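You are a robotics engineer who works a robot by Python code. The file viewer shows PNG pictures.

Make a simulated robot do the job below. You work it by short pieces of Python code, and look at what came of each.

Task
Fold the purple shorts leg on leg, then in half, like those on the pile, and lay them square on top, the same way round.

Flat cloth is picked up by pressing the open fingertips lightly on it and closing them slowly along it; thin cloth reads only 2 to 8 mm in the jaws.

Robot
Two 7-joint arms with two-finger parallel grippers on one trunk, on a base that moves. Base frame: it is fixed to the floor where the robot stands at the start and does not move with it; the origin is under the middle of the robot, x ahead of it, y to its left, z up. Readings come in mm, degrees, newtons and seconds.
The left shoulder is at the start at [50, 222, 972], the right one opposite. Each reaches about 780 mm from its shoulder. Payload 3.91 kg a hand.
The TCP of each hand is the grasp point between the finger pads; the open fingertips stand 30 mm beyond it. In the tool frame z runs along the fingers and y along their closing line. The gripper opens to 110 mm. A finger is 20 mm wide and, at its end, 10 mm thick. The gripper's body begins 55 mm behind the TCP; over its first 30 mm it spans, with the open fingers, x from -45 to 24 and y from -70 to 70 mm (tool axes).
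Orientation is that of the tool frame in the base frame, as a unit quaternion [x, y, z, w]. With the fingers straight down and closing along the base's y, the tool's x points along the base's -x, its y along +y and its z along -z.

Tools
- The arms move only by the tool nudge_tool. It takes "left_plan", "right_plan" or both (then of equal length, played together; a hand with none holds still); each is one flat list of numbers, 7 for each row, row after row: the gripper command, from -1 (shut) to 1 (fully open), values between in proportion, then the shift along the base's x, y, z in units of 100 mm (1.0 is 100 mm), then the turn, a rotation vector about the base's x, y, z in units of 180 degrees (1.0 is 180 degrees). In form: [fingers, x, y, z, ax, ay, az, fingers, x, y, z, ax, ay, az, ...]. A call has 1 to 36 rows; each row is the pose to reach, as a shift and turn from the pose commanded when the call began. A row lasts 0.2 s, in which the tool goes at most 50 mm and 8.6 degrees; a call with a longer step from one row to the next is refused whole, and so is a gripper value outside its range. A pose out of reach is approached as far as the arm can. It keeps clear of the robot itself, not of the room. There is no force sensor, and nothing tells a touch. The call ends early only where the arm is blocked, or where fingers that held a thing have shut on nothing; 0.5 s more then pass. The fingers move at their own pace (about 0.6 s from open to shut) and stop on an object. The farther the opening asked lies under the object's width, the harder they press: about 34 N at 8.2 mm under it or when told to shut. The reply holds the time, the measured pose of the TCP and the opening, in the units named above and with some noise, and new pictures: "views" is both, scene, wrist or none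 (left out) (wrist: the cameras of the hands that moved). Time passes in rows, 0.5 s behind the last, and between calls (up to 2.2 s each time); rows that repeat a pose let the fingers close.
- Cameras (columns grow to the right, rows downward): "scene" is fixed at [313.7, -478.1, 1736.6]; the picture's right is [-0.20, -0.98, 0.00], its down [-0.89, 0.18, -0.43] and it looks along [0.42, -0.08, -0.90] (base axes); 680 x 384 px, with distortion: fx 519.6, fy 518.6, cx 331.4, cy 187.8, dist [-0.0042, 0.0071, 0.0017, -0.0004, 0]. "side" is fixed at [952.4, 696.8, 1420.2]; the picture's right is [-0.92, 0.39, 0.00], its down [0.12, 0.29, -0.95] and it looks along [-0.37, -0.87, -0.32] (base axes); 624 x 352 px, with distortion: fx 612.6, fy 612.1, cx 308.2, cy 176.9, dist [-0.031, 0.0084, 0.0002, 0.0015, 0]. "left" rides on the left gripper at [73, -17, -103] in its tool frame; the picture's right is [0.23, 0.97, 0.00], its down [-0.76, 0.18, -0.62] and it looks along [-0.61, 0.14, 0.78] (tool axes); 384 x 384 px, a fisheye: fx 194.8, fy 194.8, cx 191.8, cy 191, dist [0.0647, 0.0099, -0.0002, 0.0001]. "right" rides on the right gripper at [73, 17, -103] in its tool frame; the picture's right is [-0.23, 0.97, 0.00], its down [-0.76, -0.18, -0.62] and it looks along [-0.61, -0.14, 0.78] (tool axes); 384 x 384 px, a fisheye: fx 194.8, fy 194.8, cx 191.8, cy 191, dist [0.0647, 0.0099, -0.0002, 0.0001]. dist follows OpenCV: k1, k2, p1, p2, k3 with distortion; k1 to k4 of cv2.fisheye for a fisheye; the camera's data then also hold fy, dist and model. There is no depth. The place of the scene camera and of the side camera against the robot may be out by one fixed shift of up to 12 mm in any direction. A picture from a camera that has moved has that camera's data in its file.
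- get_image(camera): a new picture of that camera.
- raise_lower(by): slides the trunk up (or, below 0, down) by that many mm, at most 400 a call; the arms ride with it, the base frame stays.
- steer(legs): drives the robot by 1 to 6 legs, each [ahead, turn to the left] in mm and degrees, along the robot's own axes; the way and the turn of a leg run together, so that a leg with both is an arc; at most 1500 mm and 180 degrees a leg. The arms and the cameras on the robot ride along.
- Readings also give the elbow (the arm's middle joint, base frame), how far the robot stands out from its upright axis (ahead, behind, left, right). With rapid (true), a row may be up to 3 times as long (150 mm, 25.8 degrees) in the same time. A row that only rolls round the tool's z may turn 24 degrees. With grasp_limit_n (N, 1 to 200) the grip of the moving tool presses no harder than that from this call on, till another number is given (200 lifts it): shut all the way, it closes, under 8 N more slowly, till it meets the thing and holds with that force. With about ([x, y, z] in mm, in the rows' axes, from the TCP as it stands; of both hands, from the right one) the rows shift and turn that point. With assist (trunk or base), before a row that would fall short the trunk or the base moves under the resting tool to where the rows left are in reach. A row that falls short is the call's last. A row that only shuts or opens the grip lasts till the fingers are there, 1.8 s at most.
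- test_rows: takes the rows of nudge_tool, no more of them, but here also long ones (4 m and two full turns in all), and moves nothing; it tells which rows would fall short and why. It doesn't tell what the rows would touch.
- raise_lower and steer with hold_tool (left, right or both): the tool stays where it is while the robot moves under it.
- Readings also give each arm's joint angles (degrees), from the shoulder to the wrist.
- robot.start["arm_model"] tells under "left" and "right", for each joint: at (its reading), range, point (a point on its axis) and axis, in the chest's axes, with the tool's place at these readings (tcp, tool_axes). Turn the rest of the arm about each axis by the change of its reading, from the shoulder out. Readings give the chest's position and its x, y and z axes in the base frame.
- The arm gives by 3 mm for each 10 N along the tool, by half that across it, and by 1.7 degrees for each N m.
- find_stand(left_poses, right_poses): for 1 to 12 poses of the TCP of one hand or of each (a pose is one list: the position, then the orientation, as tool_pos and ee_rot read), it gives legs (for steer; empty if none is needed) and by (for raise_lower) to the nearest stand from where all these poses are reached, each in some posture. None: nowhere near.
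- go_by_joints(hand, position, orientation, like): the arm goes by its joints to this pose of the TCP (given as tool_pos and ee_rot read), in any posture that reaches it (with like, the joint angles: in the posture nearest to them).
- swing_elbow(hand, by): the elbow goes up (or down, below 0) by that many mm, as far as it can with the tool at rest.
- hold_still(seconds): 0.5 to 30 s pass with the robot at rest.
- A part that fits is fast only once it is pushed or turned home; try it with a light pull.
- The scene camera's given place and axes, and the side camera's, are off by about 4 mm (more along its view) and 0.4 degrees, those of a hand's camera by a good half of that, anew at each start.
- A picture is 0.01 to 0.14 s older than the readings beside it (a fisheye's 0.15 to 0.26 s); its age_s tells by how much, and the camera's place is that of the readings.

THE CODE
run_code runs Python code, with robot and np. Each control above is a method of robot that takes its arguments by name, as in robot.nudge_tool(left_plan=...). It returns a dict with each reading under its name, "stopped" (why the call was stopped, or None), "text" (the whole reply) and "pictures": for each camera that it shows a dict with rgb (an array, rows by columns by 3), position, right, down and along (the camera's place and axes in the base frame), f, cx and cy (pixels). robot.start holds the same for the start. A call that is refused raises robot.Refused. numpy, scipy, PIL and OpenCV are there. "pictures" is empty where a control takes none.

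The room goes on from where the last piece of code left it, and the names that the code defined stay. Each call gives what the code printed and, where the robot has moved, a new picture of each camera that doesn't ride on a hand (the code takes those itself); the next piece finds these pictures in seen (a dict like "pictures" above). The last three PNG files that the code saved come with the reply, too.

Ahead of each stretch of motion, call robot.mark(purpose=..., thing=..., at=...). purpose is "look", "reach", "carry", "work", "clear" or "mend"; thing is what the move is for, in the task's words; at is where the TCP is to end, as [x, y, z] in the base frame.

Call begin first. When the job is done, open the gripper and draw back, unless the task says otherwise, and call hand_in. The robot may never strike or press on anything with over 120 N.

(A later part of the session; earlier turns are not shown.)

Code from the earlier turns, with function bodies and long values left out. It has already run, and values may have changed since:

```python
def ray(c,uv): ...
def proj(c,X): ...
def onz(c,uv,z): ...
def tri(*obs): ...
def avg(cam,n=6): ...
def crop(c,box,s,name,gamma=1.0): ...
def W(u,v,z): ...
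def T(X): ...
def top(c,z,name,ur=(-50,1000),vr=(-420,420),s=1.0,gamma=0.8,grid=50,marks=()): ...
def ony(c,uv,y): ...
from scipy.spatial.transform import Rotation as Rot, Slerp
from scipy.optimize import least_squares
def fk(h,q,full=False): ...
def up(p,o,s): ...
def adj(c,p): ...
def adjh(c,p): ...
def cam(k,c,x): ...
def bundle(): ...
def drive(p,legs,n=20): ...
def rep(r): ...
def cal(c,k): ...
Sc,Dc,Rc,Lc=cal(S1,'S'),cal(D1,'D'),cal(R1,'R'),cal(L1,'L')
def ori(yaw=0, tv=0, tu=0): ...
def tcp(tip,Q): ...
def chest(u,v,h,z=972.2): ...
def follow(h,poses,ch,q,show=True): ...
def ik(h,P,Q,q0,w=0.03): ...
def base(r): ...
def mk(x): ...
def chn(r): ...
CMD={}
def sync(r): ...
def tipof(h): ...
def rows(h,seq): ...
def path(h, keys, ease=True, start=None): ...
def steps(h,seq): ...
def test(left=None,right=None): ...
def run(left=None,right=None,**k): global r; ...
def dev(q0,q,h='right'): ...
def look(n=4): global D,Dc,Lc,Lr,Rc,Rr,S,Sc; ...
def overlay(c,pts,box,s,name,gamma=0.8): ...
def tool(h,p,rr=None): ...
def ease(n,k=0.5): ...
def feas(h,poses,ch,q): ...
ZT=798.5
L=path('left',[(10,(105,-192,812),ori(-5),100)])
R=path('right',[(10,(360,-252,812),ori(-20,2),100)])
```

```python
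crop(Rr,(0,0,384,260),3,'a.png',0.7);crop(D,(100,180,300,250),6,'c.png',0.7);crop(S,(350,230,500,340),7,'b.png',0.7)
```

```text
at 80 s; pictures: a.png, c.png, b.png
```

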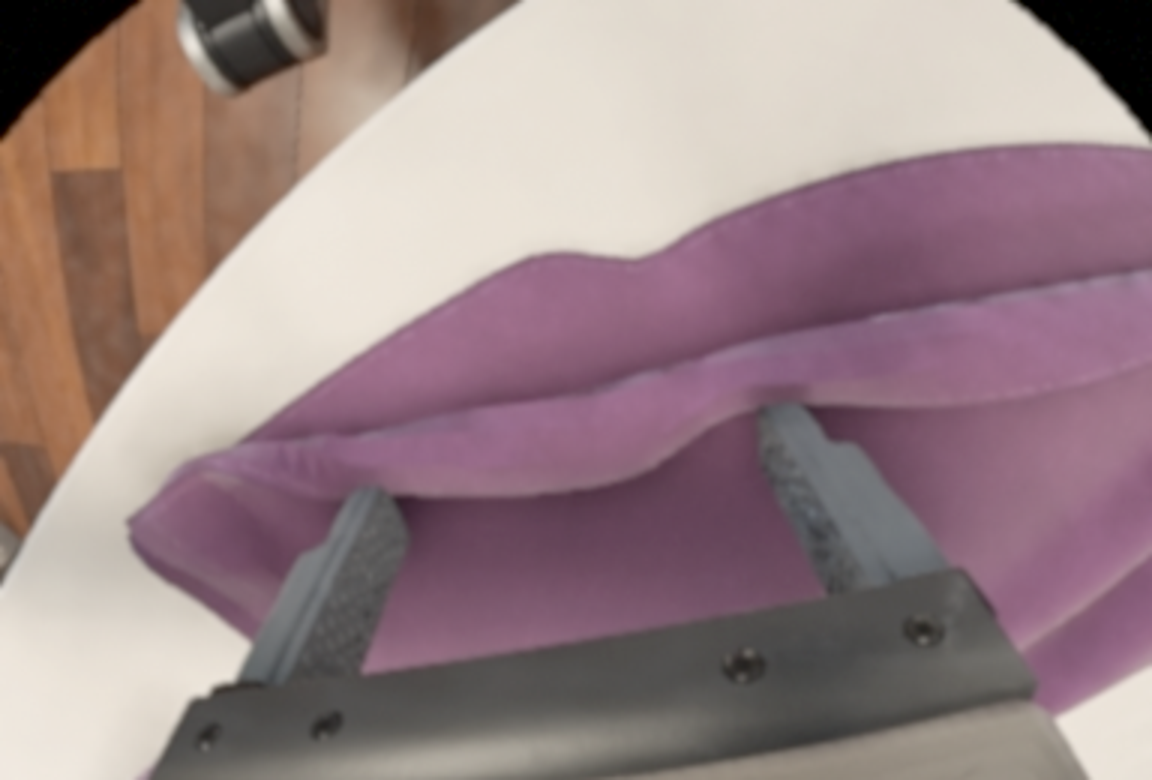

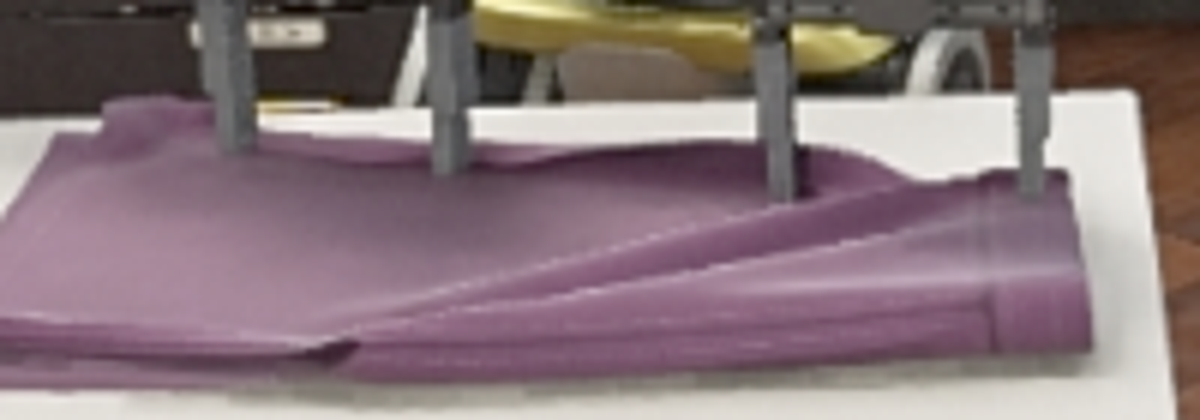

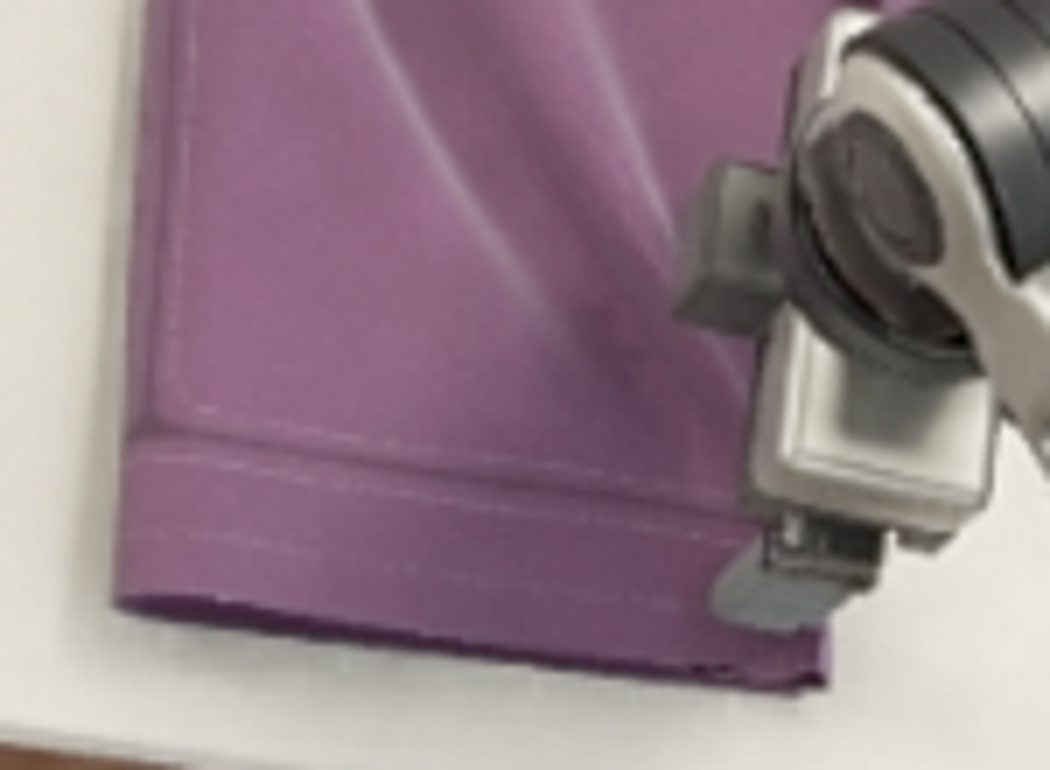

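```python
L=[]
for s in ease(9):
    a=np.radians(5+30*s);L.append(((50.2+55*np.cos(a),-187.2-55*np.sin(a),812+3.5*s),ori(-5-30*s,0,4*s),100))
R=path('right',[(4,(360,-282,818),ori(-17,2),100),(9,(362,-322,821),ori(-14,2),100)])
test(L,R);run(L,R)
look()
crop(Rr,(0,0,384,260),3,'a.png',0.7);crop(Lr,(0,0,384,260),3,'b.png',0.7);crop(D,(40,140,320,280),4,'c.png',0.8)
```

```text
{'left': (np.float64(4.1), np.float64(4.2)), 'right': (np.float64(9.4), np.float64(0.9))}
every row is in reach
left tip [  96.4 -218.1  815.7] cmd [  95.3 -218.7  815.5] ang err 0.2 open 98.3 [122.7, 79.2, -113.5, 116.4, -78.7, 91.7, -158.3]
right tip [ 362.6 -322.   821.2] cmd [ 362. -322.  821.] ang err 0.6 open 98.3 [93.6, 5.2, -80.8, 97.9, 92.6, -98.7, 87.1]
t 82.2 stopped None chest z 972.7 ["left joints allow a turn about the tool's z of: [10.0, -330.0]", "right joints allow a turn about the tool's z of: [80.0, -250.0]"]
at 82 s; pictures: scene, side, a.png, b.png, c.png
```

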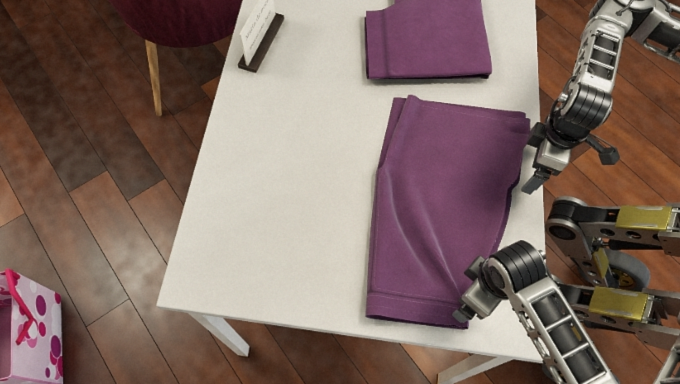

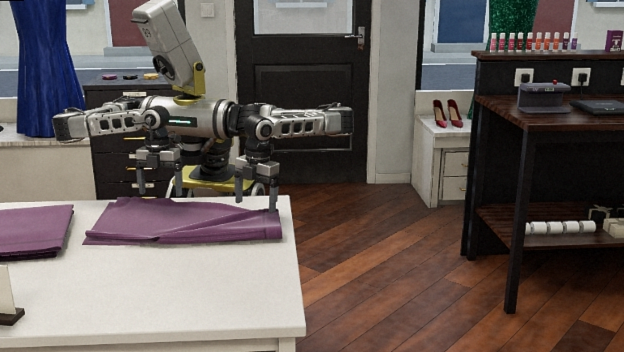

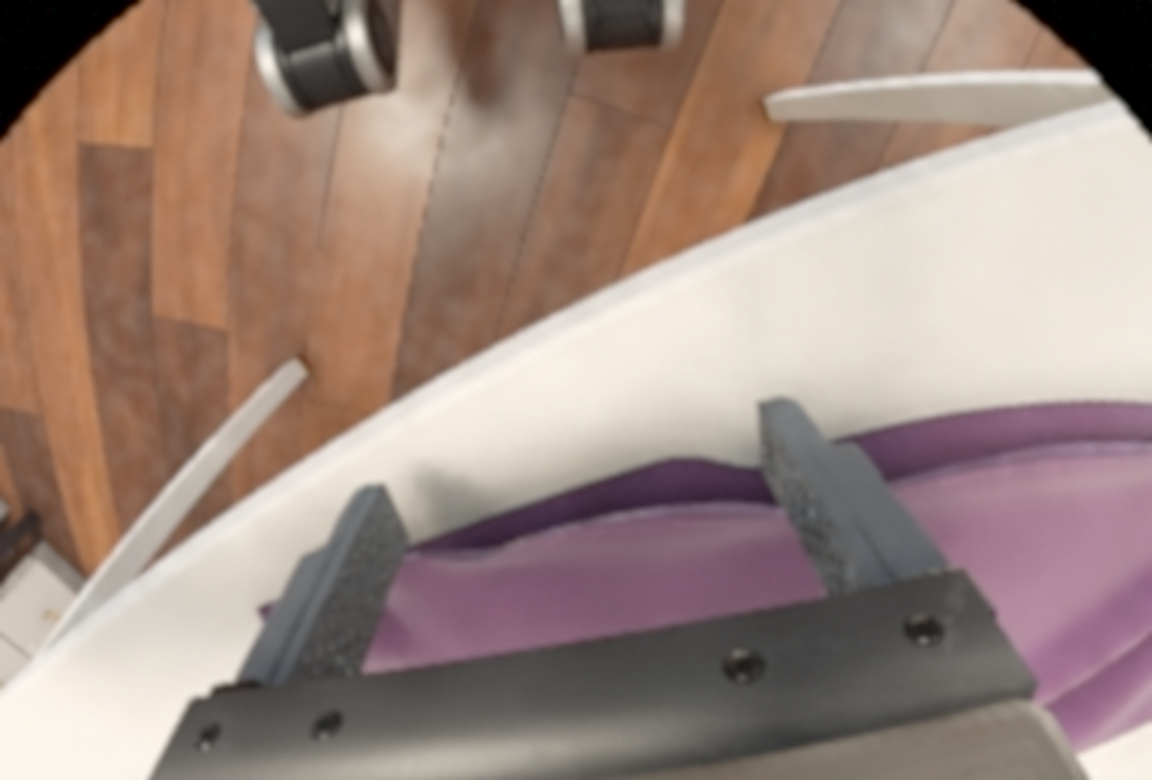

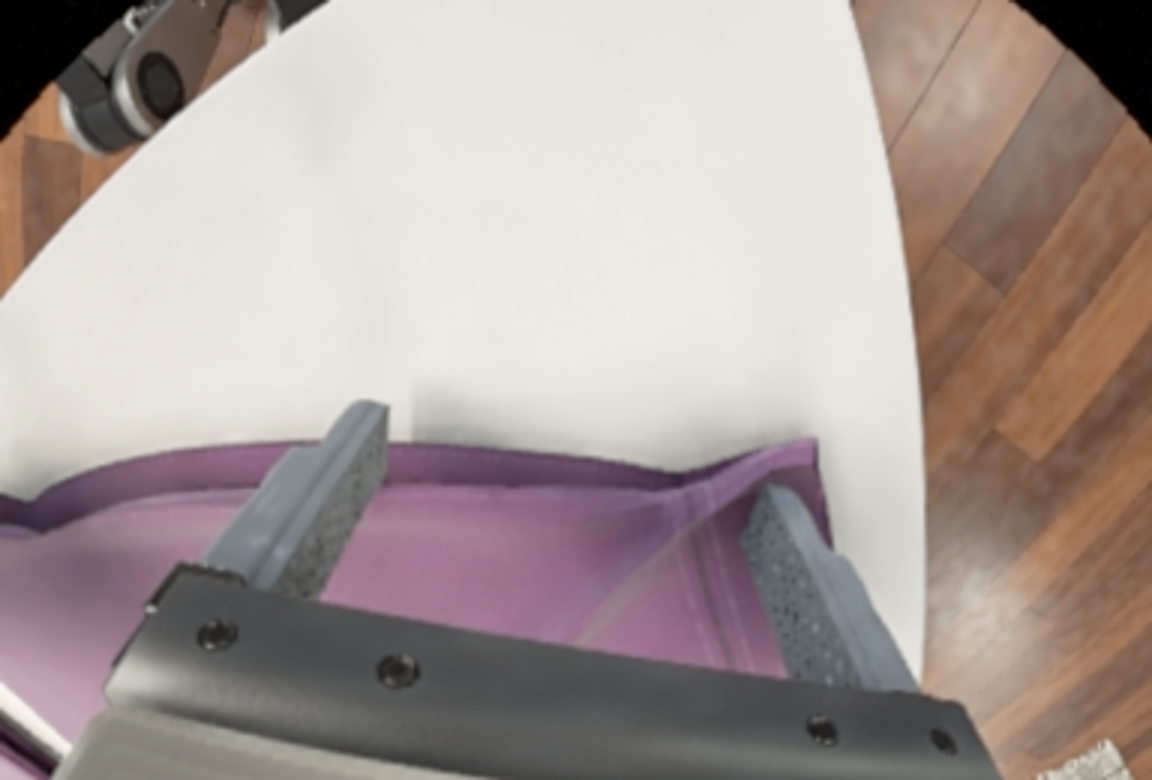

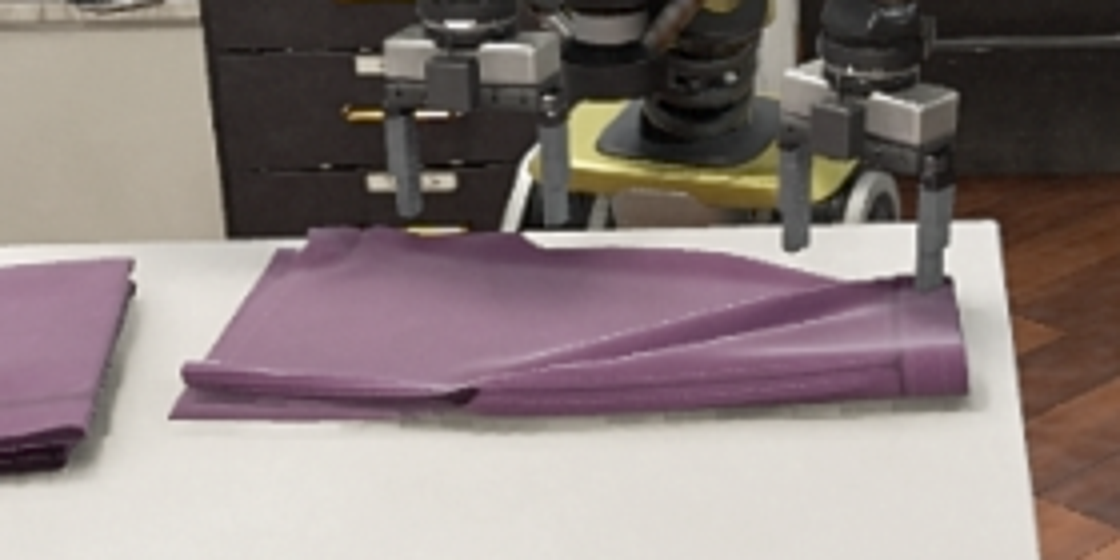

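```python
look(8)
top(Sc,812,'a.png',ur=(-50,620),vr=(-400,150),s=1.7);crop(S,(370,80,540,200),7,'b.png',0.7);crop(D,(70,180,190,260),9,'c.png',0.7)
```

```text
at 82 s; pictures: a.png, b.png, c.png
```

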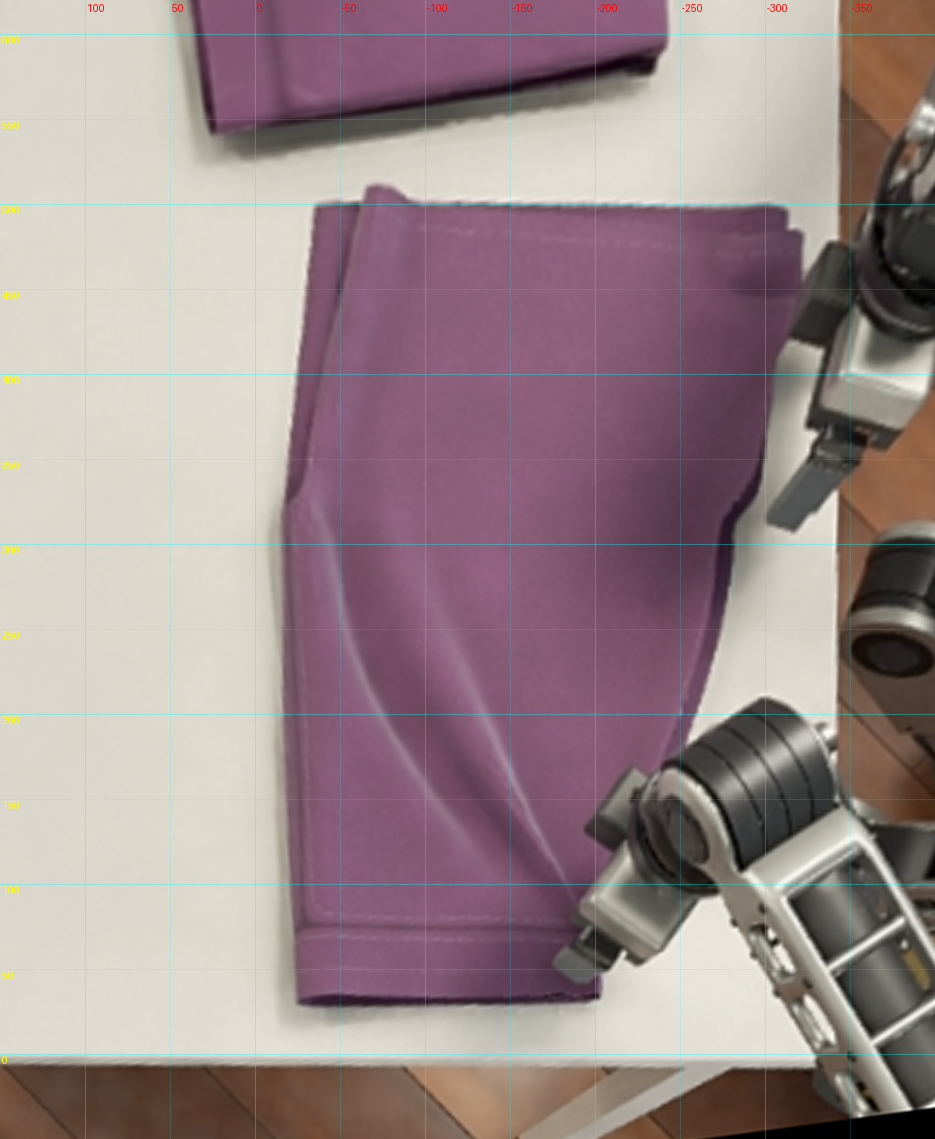

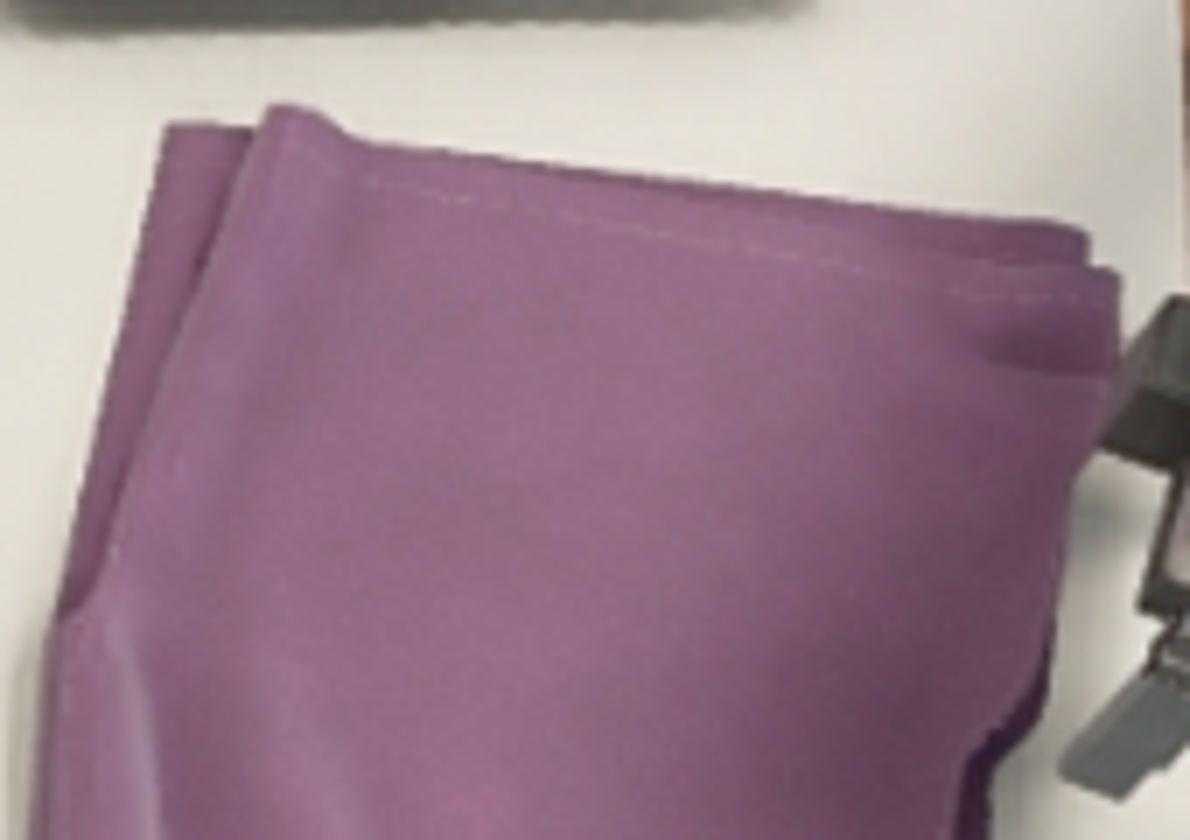

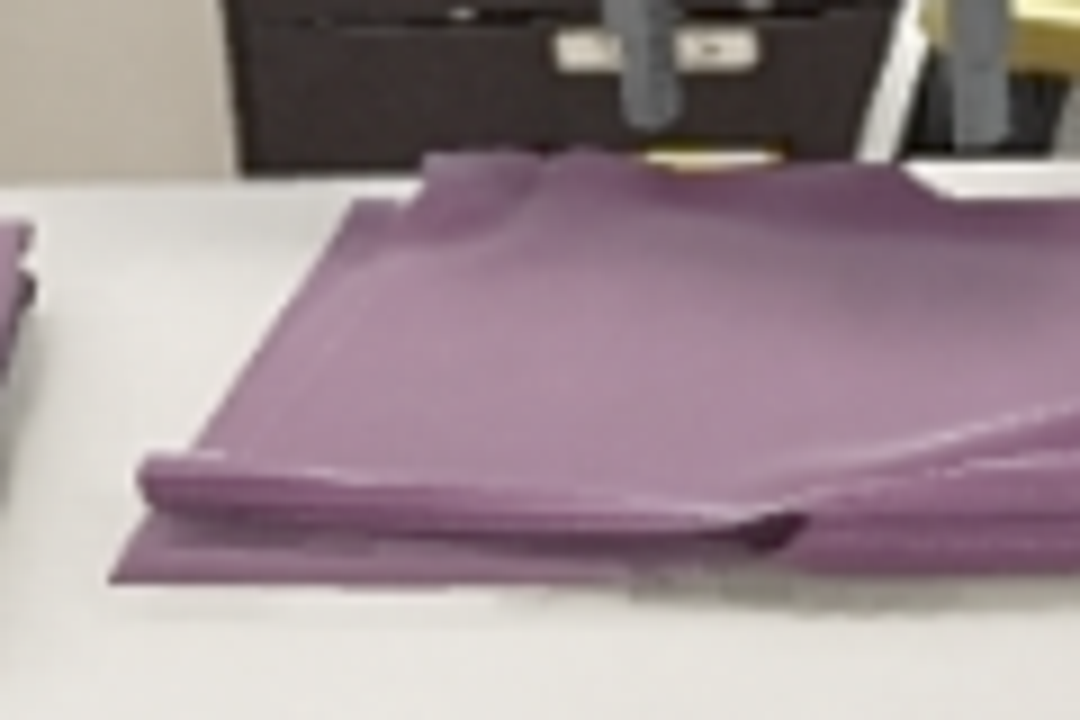

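```python
def F2(yaw,t0=48,t1=-45):
    return [((25,-110,790),ori(yaw,0,t0)),((-3,-85,806),ori(yaw,0,t0)),((80,-85,950),ori(yaw,0,30)),((230,-85,1030),ori(yaw,0,0)),((370,-85,930),ori(yaw,0,-30)),((465,-85,828),ori(yaw,0,t1))]
for u,v,hd in ((380,-520,50),(380,-520,62),(400,-520,70),(380,-560,55),(360,-600,55),(340,-560,62),(420,-500,62)):
    print((u,v,hd),[(z,feas('left',F2(0),chest(u,v,hd,z),[120,70,-110,80,-80,80,-120])) for z in (972,1060,1140)])
_=follow('left',F2(0),chest(380,-520,55,1060),[120,70,-110,80,-80,80,-120])
```

```text
(380, -520, 50) [(972, (58, 1)), (1060, (83, 1)), (1140, (104, 1))]
(380, -520, 62) [(972, (137, 1)), (1060, (47, 1)), (1140, (85, 1))]
(400, -520, 70) [(972, (20, 1)), (1060, (50, 1)), (1140, (87, 1))]
(380, -560, 55) [(972, (92, 1)), (1060, (114, 1)), (1140, (96, 1))]
(360, -600, 55) [(972, (112, 1)), (1060, (54, 1)), (1140, (90, 1))]
(340, -560, 62) [(972, (0, 1)), (1060, (28, 1)), (1140, (66, 1))]
(420, -500, 62) [(972, (103, 1)), (1060, (124, 1)), (1140, (106, 1))]
left [  25 -110  790] err 49.1 [ 139.  146. -103.   96.  -79.  114. -171.] elbow [ -11. -371.  881.]
left [ -3 -85 806] err 58.9 [ 137.  140. -102.   89.  -77.  114. -171.] elbow [ -24. -349.  899.]
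left [ 80 -85 950] err 0.0 [ 114.  127.  -82.  107.  -65.  111. -154.] elbow [ -64. -332.  995.]
left [ 230  -85 1030] err 0.1 [  24.  129.   -6.  120.  -48.   90. -125.] elbow [   4. -264. 1238.]
left [370 -85 930] err 0.1 [-46. 146.  46. 109. -60.  97. -90.] elbow [ 212. -104. 1226.]
left [465 -85 828] err 113.2 [-65. 146.  55. 105. -70.  99. -84.] elbow [ 237.  -70. 1158.]
at 82 s; pictures: none, as the robot has not moved
```

```python
def dense(keys,n=3):
    out=[keys[0]]
    for (a,A),(b,B) in zip(keys[:-1],keys[1:]):
        S_=Slerp([0,1],Rot.from_matrix([A,B]))
        for s in np.arange(1,n+1)/n: out.append((np.array(a)+(np.array(b)-a)*s,S_(s).as_matrix()))
    return out
for u,v,hd in ((380,-520,62),(400,-520,70),(400,-520,80),(340,-560,62),(350,-520,70),(340,-600,62),(440,-520,80)):
    print((u,v,hd),[(z,feas('left',dense(F2(180),2),chest(u,v,hd,z),[110,80,-110,80,-80,80,20])) for z in (972,1050,1120)])
_=follow('left',dense(F2(180),2),chest(400,-520,70,1050),[110,80,-110,80,-80,80,20])
```

```text
(380, -520, 62) [(972, (137, 1)), (1050, (153, 1)), (1120, (176, 1))]
(400, -520, 70) [(972, (170, 1)), (1050, (184, 1)), (1120, (206, 1))]
(400, -520, 80) [(972, (7, 1)), (1050, (2, 1)), (1120, (4, 1))]
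(340, -560, 62) [(972, (173, 1)), (1050, (187, 1)), (1120, (208, 1))]
(350, -520, 70) [(972, (212, 1)), (1050, (0, 1)), (1120, (0, 1))]
(340, -600, 62) [(972, (177, 1)), (1050, (191, 1)), (1120, (212, 1))]
(440, -520, 80) [(972, (0, 3)), (1050, (0, 6)), (1120, (0, 7))]
left [  25 -110  790] err 0.0 [ 110.  113. -121.   83.  -49.   86.  -14.] elbow [ -86. -386. 1005.]
left [ 11. -98. 798.] err 0.0 [ 104.  109. -118.   78.  -44.   87.  -18.] elbow [ -87. -368. 1021.]
left [ -3. -85. 806.] err 0.0 [  99.  105. -115.   72.  -41.   88.  -20.] elbow [ -86. -350. 1032.]
left [ 38. -85. 878.] err 0.0 [ 96. 109. -94.  91. -53.  90.   3.] elbow [ -89. -373. 1040.]
left [ 80. -85. 950.] err 0.0 [ 95. 105. -77. 101. -59.  98.  23.] elbow [ -87. -353. 1049.]
left [155. -85. 990.] err 0.0 [101.  89. -71. 111. -67. 108.  49.] elbow [ -64. -277. 1061.]
left [ 230.  -85. 1030.] err 0.0 [124.  67. -90. 109. -66. 114.  68.] elbow [  -3. -201. 1125.]
left [300. -85. 980.] err 0.0 [ 125.   47. -106.  109.  -67.  107.   79.] elbow [  78. -157. 1170.]
left [370. -85. 930.] err 0.0 [ 121.   22. -117.   97.  -65.  105.   84.] elbow [ 203. -132. 1187.]
left [418. -85. 879.] err 0.0 [ 114.    6. -122.   83.  -64.  104.   84.] elbow [ 287. -132. 1160.]
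left [465. -85. 828.] err 0.0 [ 102.   -9. -126.   63.  -66.  108.   80.] elbow [ 364. -148. 1100.]
at 82 s; pictures: none, as the robot has not moved
```

```python
robot.mark(purpose='clear',thing='purple shorts',at=(CMD['left'][0]+[0,0,130]).round().tolist())
r=robot.raise_lower(by=130);rep(r)
p0=base(r)
def mk(x): return [[x[0],x[2]],[x[1],80-p0[2]-x[2]]]
s=least_squares(lambda x:np.r_[drive(p0,mk(x))[-1,:2]-[440,-520],0.01*(x[0]-x[1])],[100,100,-45]);legs=np.round(mk(s.x),1).tolist();print(legs)
robot.mark(purpose='reach',thing='purple shorts, waistband',at=tcp((25,-112,790),ori(180,0,48)).round().tolist())
r=robot.steer(legs=legs);rep(r);print(r['text'][-100:]);sync(r)
look(6)
top(Sc,812,'a.png',ur=(-50,620),vr=(-400,150),s=1.7);crop(D,(40,140,320,280),4,'c.png',0.8)
```

```text
t 84.3 stopped None
left [  94.3 -218.1  974.7] open 98.3 q [123.0, 79.1, -114.2, 116.5, -78.8, 91.3, -158.2] elbow [-147.8 -392.5 1137. ]
right [ 362.5 -323.   980.3] open 98.3 q [93.4, 5.3, -80.9, 97.9, 92.4, -98.6, 87.1] elbow [ 626.7 -432.8 1124. ]
chest [ 291.  -678.7 1103.4] heading 69.7 [410.0, 290.0, 580.0, 290.0]
[[113.5, -50.9], [113.5, 61.2]]
t 89.8 stopped None
left [182.4 -95.1 975.8] open 98.3 q [122.9, 79.2, -113.9, 116.4, -78.7, 91.5, -158.2] elbow [ -32.9 -301.7 1137. ]
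right [ 462.9 -160.9  981. ] open 98.3 q [93.4, 5.2, -80.7, 97.7, 92.6, -98.7, 86.6] elbow [ 739.8 -231.6 1124. ]
chest [ 442.7 -523.2 1103.4] heading 77.9 [410.0, 290.0, 580.0, 290.0]
2, 1103.4]
chest axes: [[0.5143, 0.8576, 0.0001], [-0.8576, 0.5143, 0.0002], [0.0001, -0.0001, 1.0]]
at 90 s; pictures: scene, side, a.png, c.png
```

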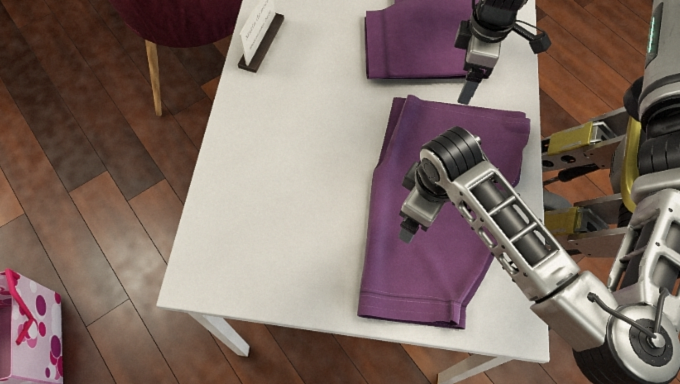

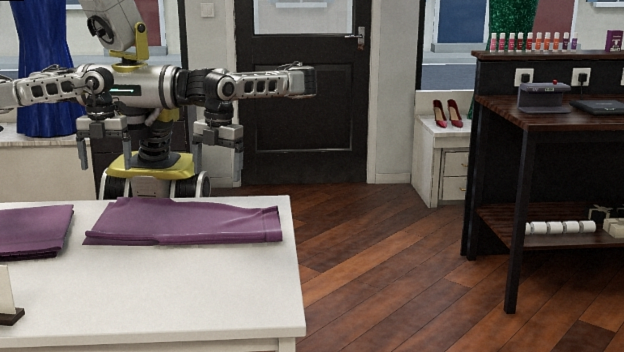

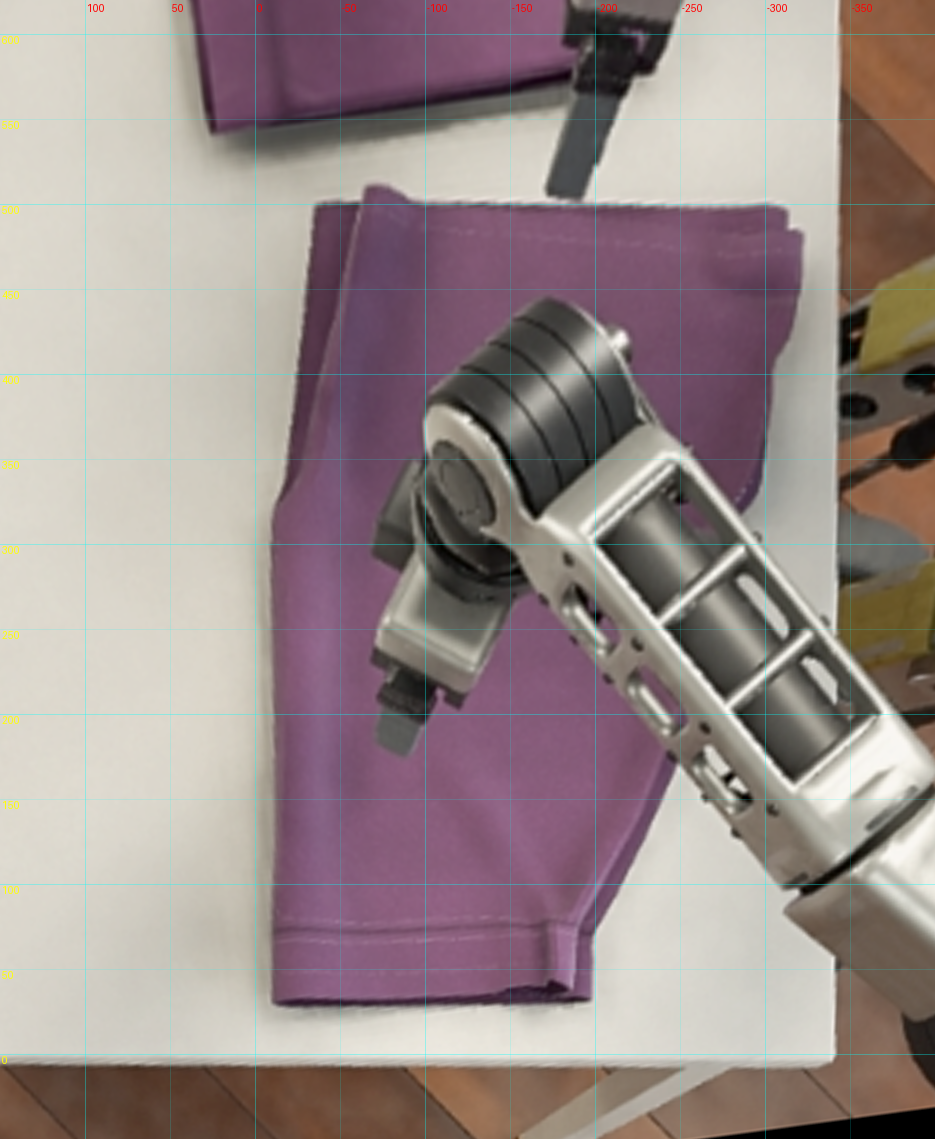

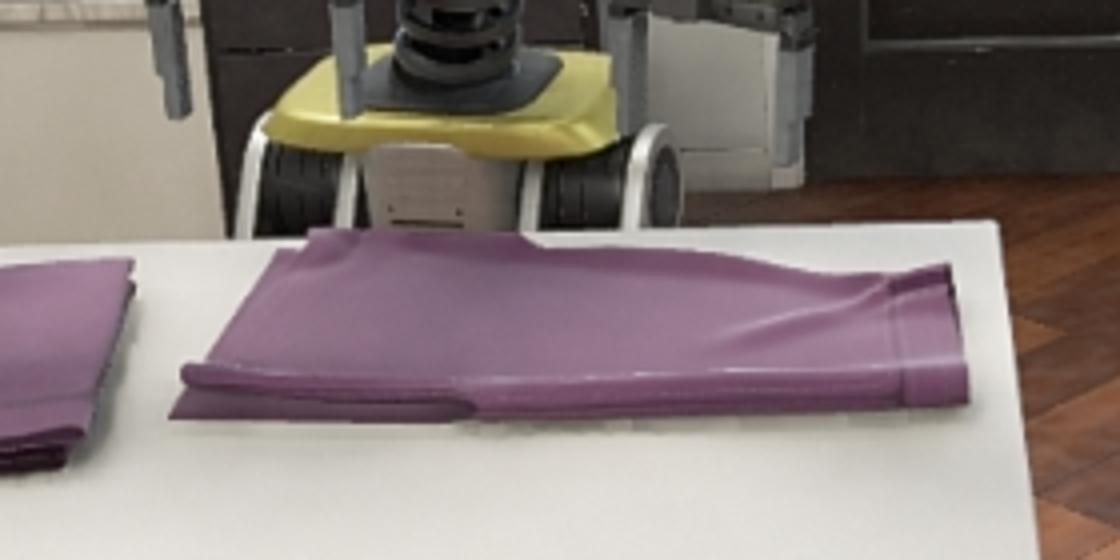

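```python
t0=48.;cd=np.array([np.cos(np.radians(t0)),0,np.sin(np.radians(t0))])
def ctr(upper,g): return np.array(upper,float)-cd*g/2
pre=ctr((56,-112,835),100);print(pre,tipof('left'),tipof('right'))
L=path('left',[(9,(120,-100,930),ori(42,0,16),100),(18,(50,-108,875),ori(111,0,32),100),(27,pre,ori(180,0,t0),100)],ease=False)
R=path('right',[(13,(680,-150,960),ori(0),85),(27,(830,-130,970),ori(0),75)])
test(L,R)
arc=path('left',[(2,ctr((56,-112,806),100),ori(180,0,t0),100),(5,ctr((2,-106,806),100),ori(180,0,t0),100),(7,ctr((2,-106,806),10),ori(180,0,t0),0)],start=L[-1])
arc+=[(t,Q,0) for t,Q in dense(F2(180)[1:],4)[1:]]
test(L[1::3]+arc)
```

```text
[  22.54346968 -112.          797.84275873] [184.5 -94.8 945.9] [ 462.9 -159.8  951. ]
{'left': (np.float64(12.0), np.float64(7.8)), 'right': (np.float64(18.3), np.float64(0.6))}
left hand would fall short: row 24 (row 24: joint 7 at its end (1 is at the shoulder); short by 7.0 mm and 199.0 degrees; another posture of the arm reaches the last pose; with assist the robot looks for a place from which the rows are in reach)
{'left': (np.float64(50.8), np.float64(23.5))}
left hand would fall short: row 9, 10, 11, 12, 13, 14, 15, 16, 17, 18, 19, 20, 21, 22, 23, 24, 25, 26, 27, 28, 29, 30, 31, 32 (row 9: joint 7 at its end (1 is at the shoulder); short by 17.0 mm and 186.0 degrees; the last pose is in reach with the trunk moved by -250.0 mm; with assist the robot looks for a place from which the rows are in reach)
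at 90 s; pictures: scene, side
```

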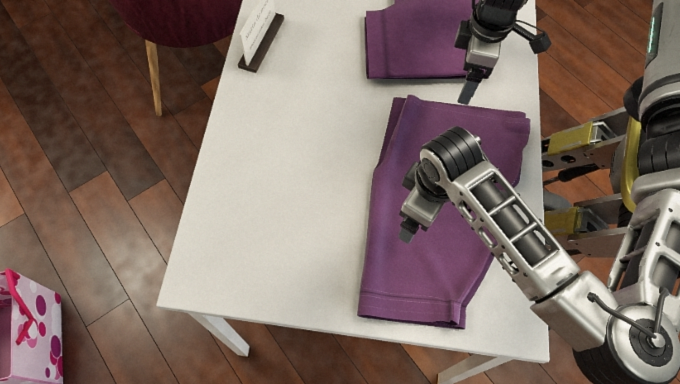

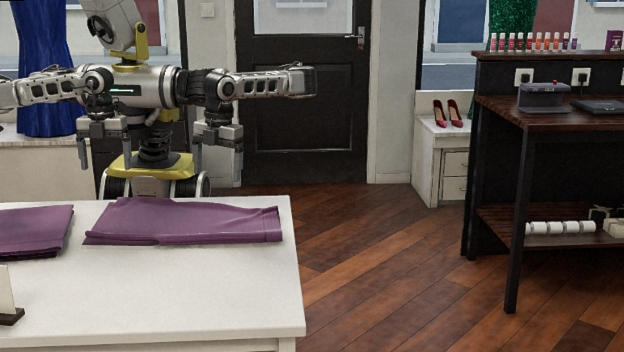

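```python
def rows(h,seq):
    P0,Q0,_=CMD[h];out=[];prev=np.zeros(3)
    for tip,Q,g in seq:
        w=Rot.from_matrix(Q@Q0.T).as_rotvec();n=np.linalg.norm(w)
        if n>1e-6:
            w2=w*(1-2*np.pi/n)
            if np.linalg.norm(w2-prev)<np.linalg.norm(w-prev): w=w2
        prev=w
        out+=[float(np.clip(g/55-1,-1,1)),*((tcp(tip,Q)-P0)/100),*(w/np.pi)]
    return [float(x) for x in out]
test(L,R)
print(np.abs(np.diff(np.array(rows('left',L)).reshape(-1,7)[:,4:],axis=0)).max()*180, np.linalg.norm(np.diff(np.array(rows('left',L)).reshape(-1,7)[:,4:],axis=0),axis=1).max()*180)
test(L[2::3]+arc)
```

```text
{'left': (np.float64(12.0), np.float64(7.8)), 'right': (np.float64(18.3), np.float64(0.6))}
every row is in reach
7.540701526180962 8.914589220566537
{'left': (np.float64(50.8), np.float64(23.5))}
left hand would fall short: row 29, 30, 31, 32 (row 29: the arm would meet the other arm; short by 37.0 mm and 4.0 degrees; the last pose is in reach with the trunk moved by -250.0 mm; with assist the robot looks for a place from which the rows are in reach)
at 90 s; pictures: scene, side
```

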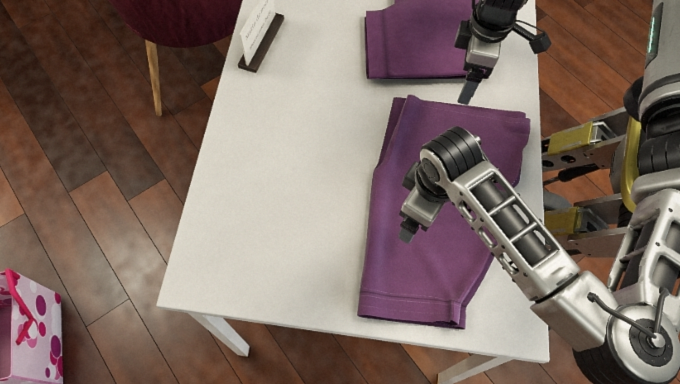

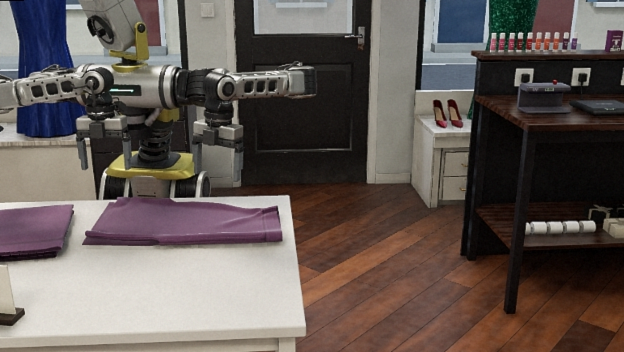

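```python
def clear(seq,top_z=798.5):
    out=[]
    for tip,Q,g in seq:
        P=tcp(tip,Q);pts=[[x,s*(g/2+y),z] for x in (-10,10) for s in (-1,1) for y in (0,10) for z in (30,15,0,-25,-55)]+[[x,y,-55] for x in (-24,24) for y in (-70,70)]+[[73,0,-85],[90,0,-103]]
        X=T(P+np.array(pts)@Q.T)
        d=np.maximum.reduce([-X[:,0],X[:,2]-top_z,-348-X[:,1]]);out.append(int(round(d.min())))
    return out
pre=ctr((50,-112,835),100)
L=path('left',[(10,(105,-100,935),ori(45,0,16),100),(20,(18,-110,885),ori(117,0,33),100),(29,pre,ori(180,0,t0),100)],ease=False)
R=path('right',[(14,(680,-150,960),ori(0),85),(29,(830,-130,970),ori(0),75)])
print(clear(L));test(L,R)
robot.mark(purpose='reach',thing='purple shorts, waistband',at=tcp(ctr((56,-112,806),100),ori(180,0,t0)).round().tolist())
if min(clear(L))>8:
    run(L,R);look()
    top(Rc,820,'a.png',ur=(480,1000),vr=(-330,130),s=2);overlay(Lc,[(0,v,ZT) for v in (-60,-112,-160,-250,-348)]+[(56,-112,807),(30,-112,807)],(0,0,384,260),3,'b.png',0.7);crop(D,(170,140,370,290),5,'c.png',0.8)
```

```text
[142, 140, 138, 136, 134, 131, 129, 127, 125, 123, 121, 120, 117, 115, 112, 106, 96, 87, 77, 67, 55, 43, 31, 23, 17, 14, 16, 17, 17]
{'left': (np.float64(13.3), np.float64(7.4)), 'right': (np.float64(17.0), np.float64(0.5))}
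every row is in reach
left tip [  16.5 -112.1  797.1] cmd [  16.5 -112.   797.8] ang err 0.4 open 98.3 [96.7, 88.0, -133.8, 62.8, -25.5, 81.1, -35.6]
right tip [ 830.  -130.   969.6] cmd [ 830. -130.  970.] ang err 0.2 open 74.4 [91.5, 55.0, -75.9, 93.5, 91.8, -105.2, 26.5]
t 96.1 stopped None chest z 1103.6 ["left joints allow a turn about the tool's z of: [130.0, -200.0]", "right joints allow a turn about the tool's z of: [140.0, -190.0]"]
at 96 s; pictures: scene, side, a.png, b.png, c.png
```

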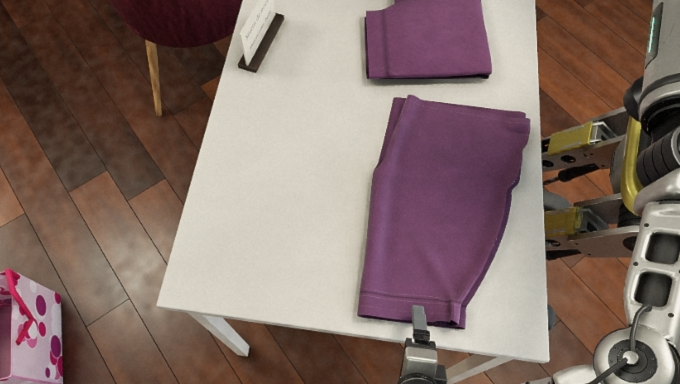

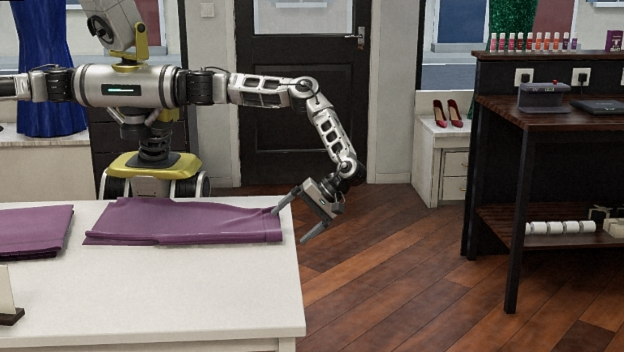

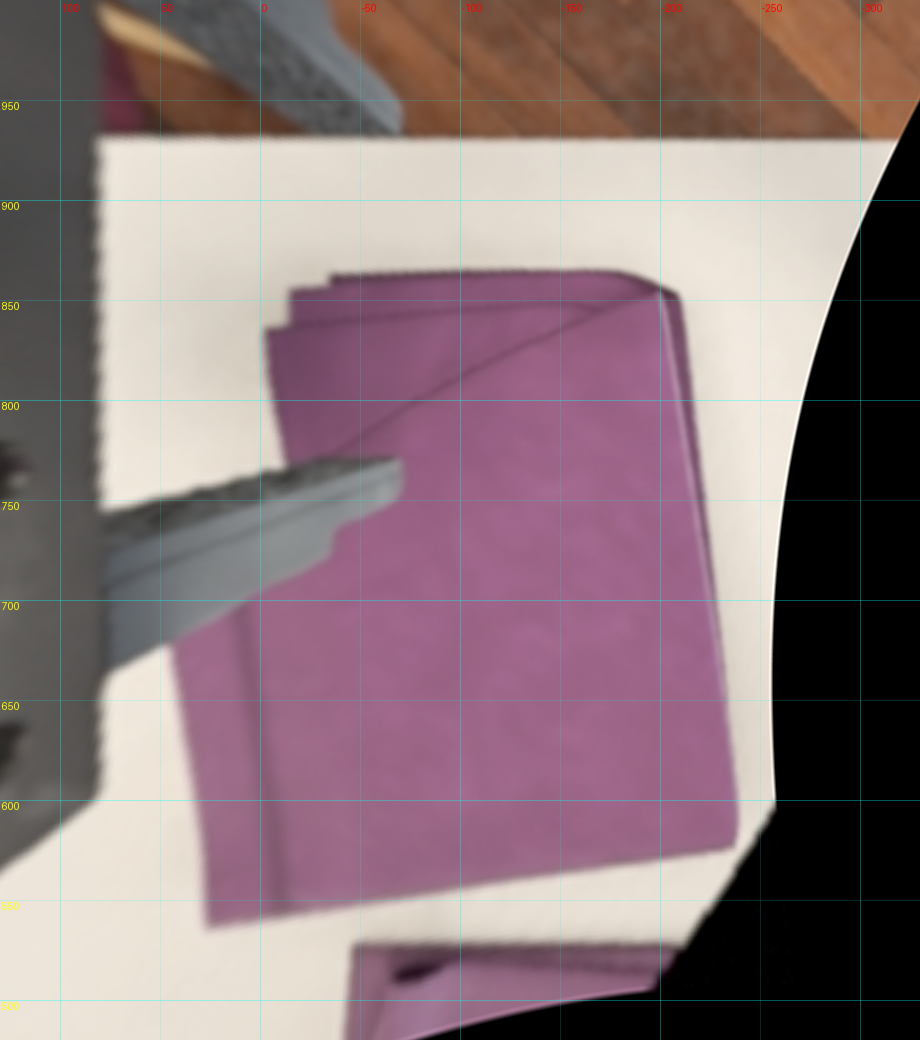

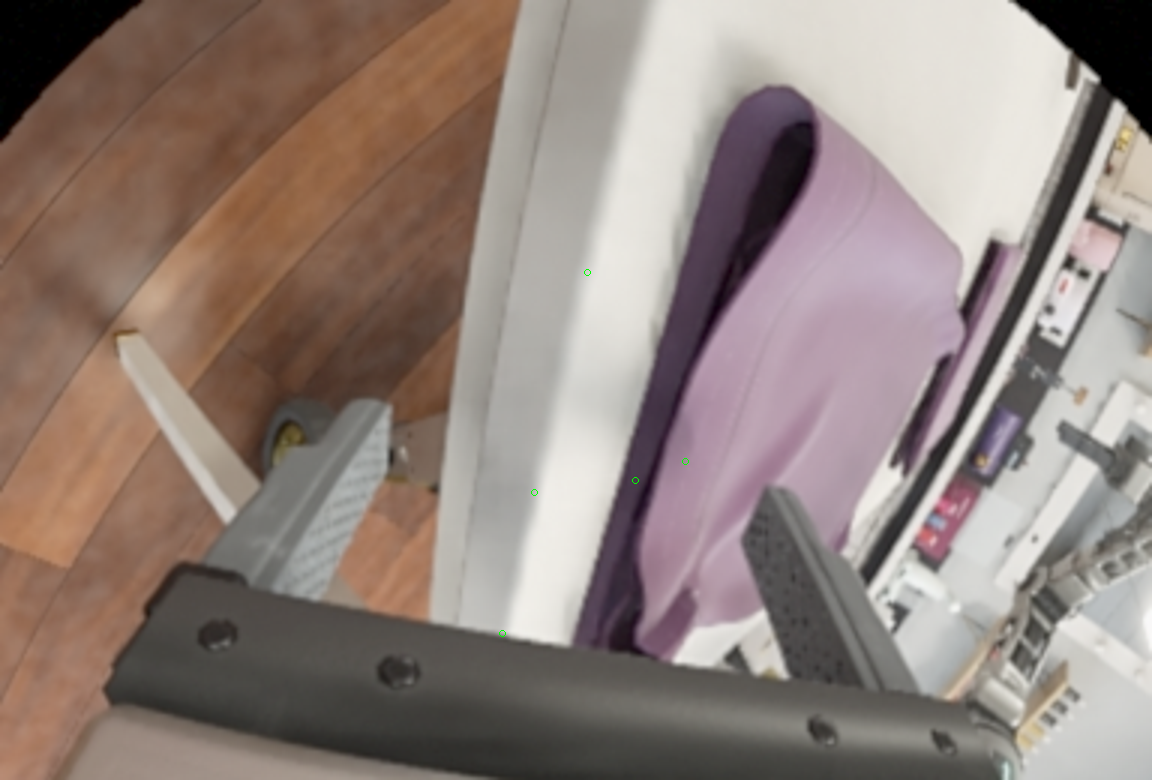

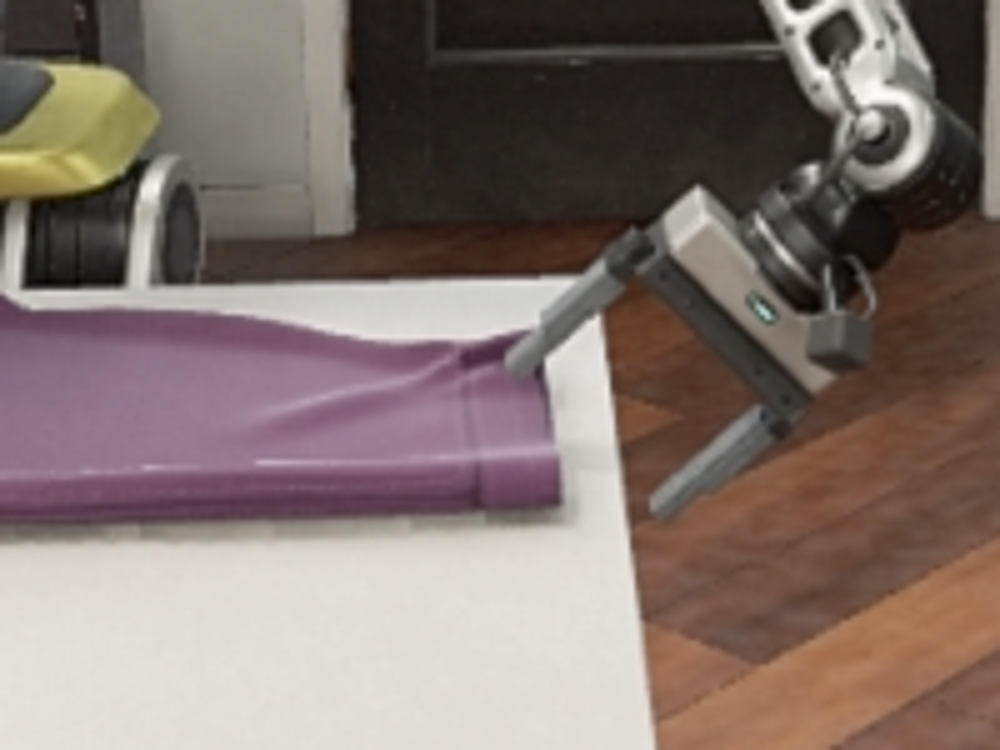

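```python
Rpile=Rc
Q=ori(180,0,t0)
L=path('left',[(4,ctr((55,-112,806),100),Q,100)])
print(clear(L));run(L)
```

```text
[16, 14, 13, 8]
left tip [  21.  -112.   770.3] cmd [  21.5 -112.   768.8] ang err 0.0 open 98.6 [90.1, 83.8, -136.0, 60.1, -17.6, 78.2, -41.8]
t 97.1 stopped None chest z 1103.7 ["left joints allow a turn about the tool's z of: [130.0, -210.0]"]
at 97 s; pictures: scene, side
```

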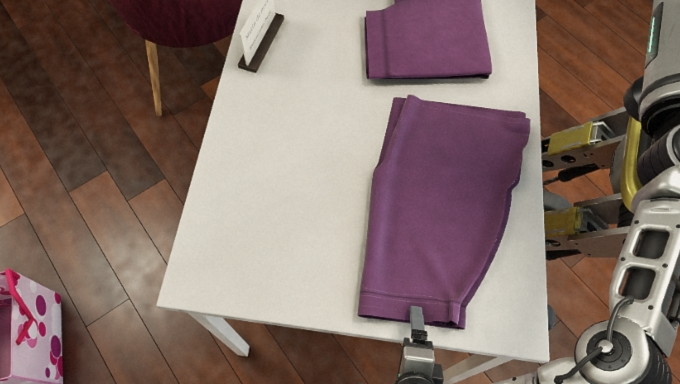

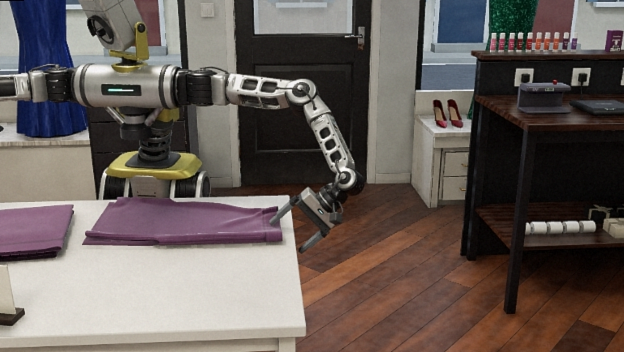

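```python
robot.mark(purpose='reach',thing='purple shorts, waistband',at=tcp(ctr((4,-106,805),100),Q).round().tolist())
L=path('left',[(8,ctr((4,-106,805.3),100),Q,100)]);run(L)
look()
top(Sc,812,'a.png',ur=(-100,570),vr=(-400,150),s=1.7);overlay(Lc,[(0,v,ZT) for v in (-60,-106,-160)]+[(-22,-106,803)],(0,0,384,260),3,'b.png',0.7);crop(D,(220,170,370,270),7,'c.png',0.8)
```

```text
left tip [ -29.5 -106.1  768.2] cmd [ -29.5 -106.   768.1] ang err 0.2 open 98.3 [70.3, 75.8, -124.4, 37.2, -9.9, 91.2, -49.4]
t 99.1 stopped None chest z 1103.0 ["left joints allow a turn about the tool's z of: [120.0, -220.0]"]
at 99 s; pictures: scene, side, a.png, b.png, c.png
```

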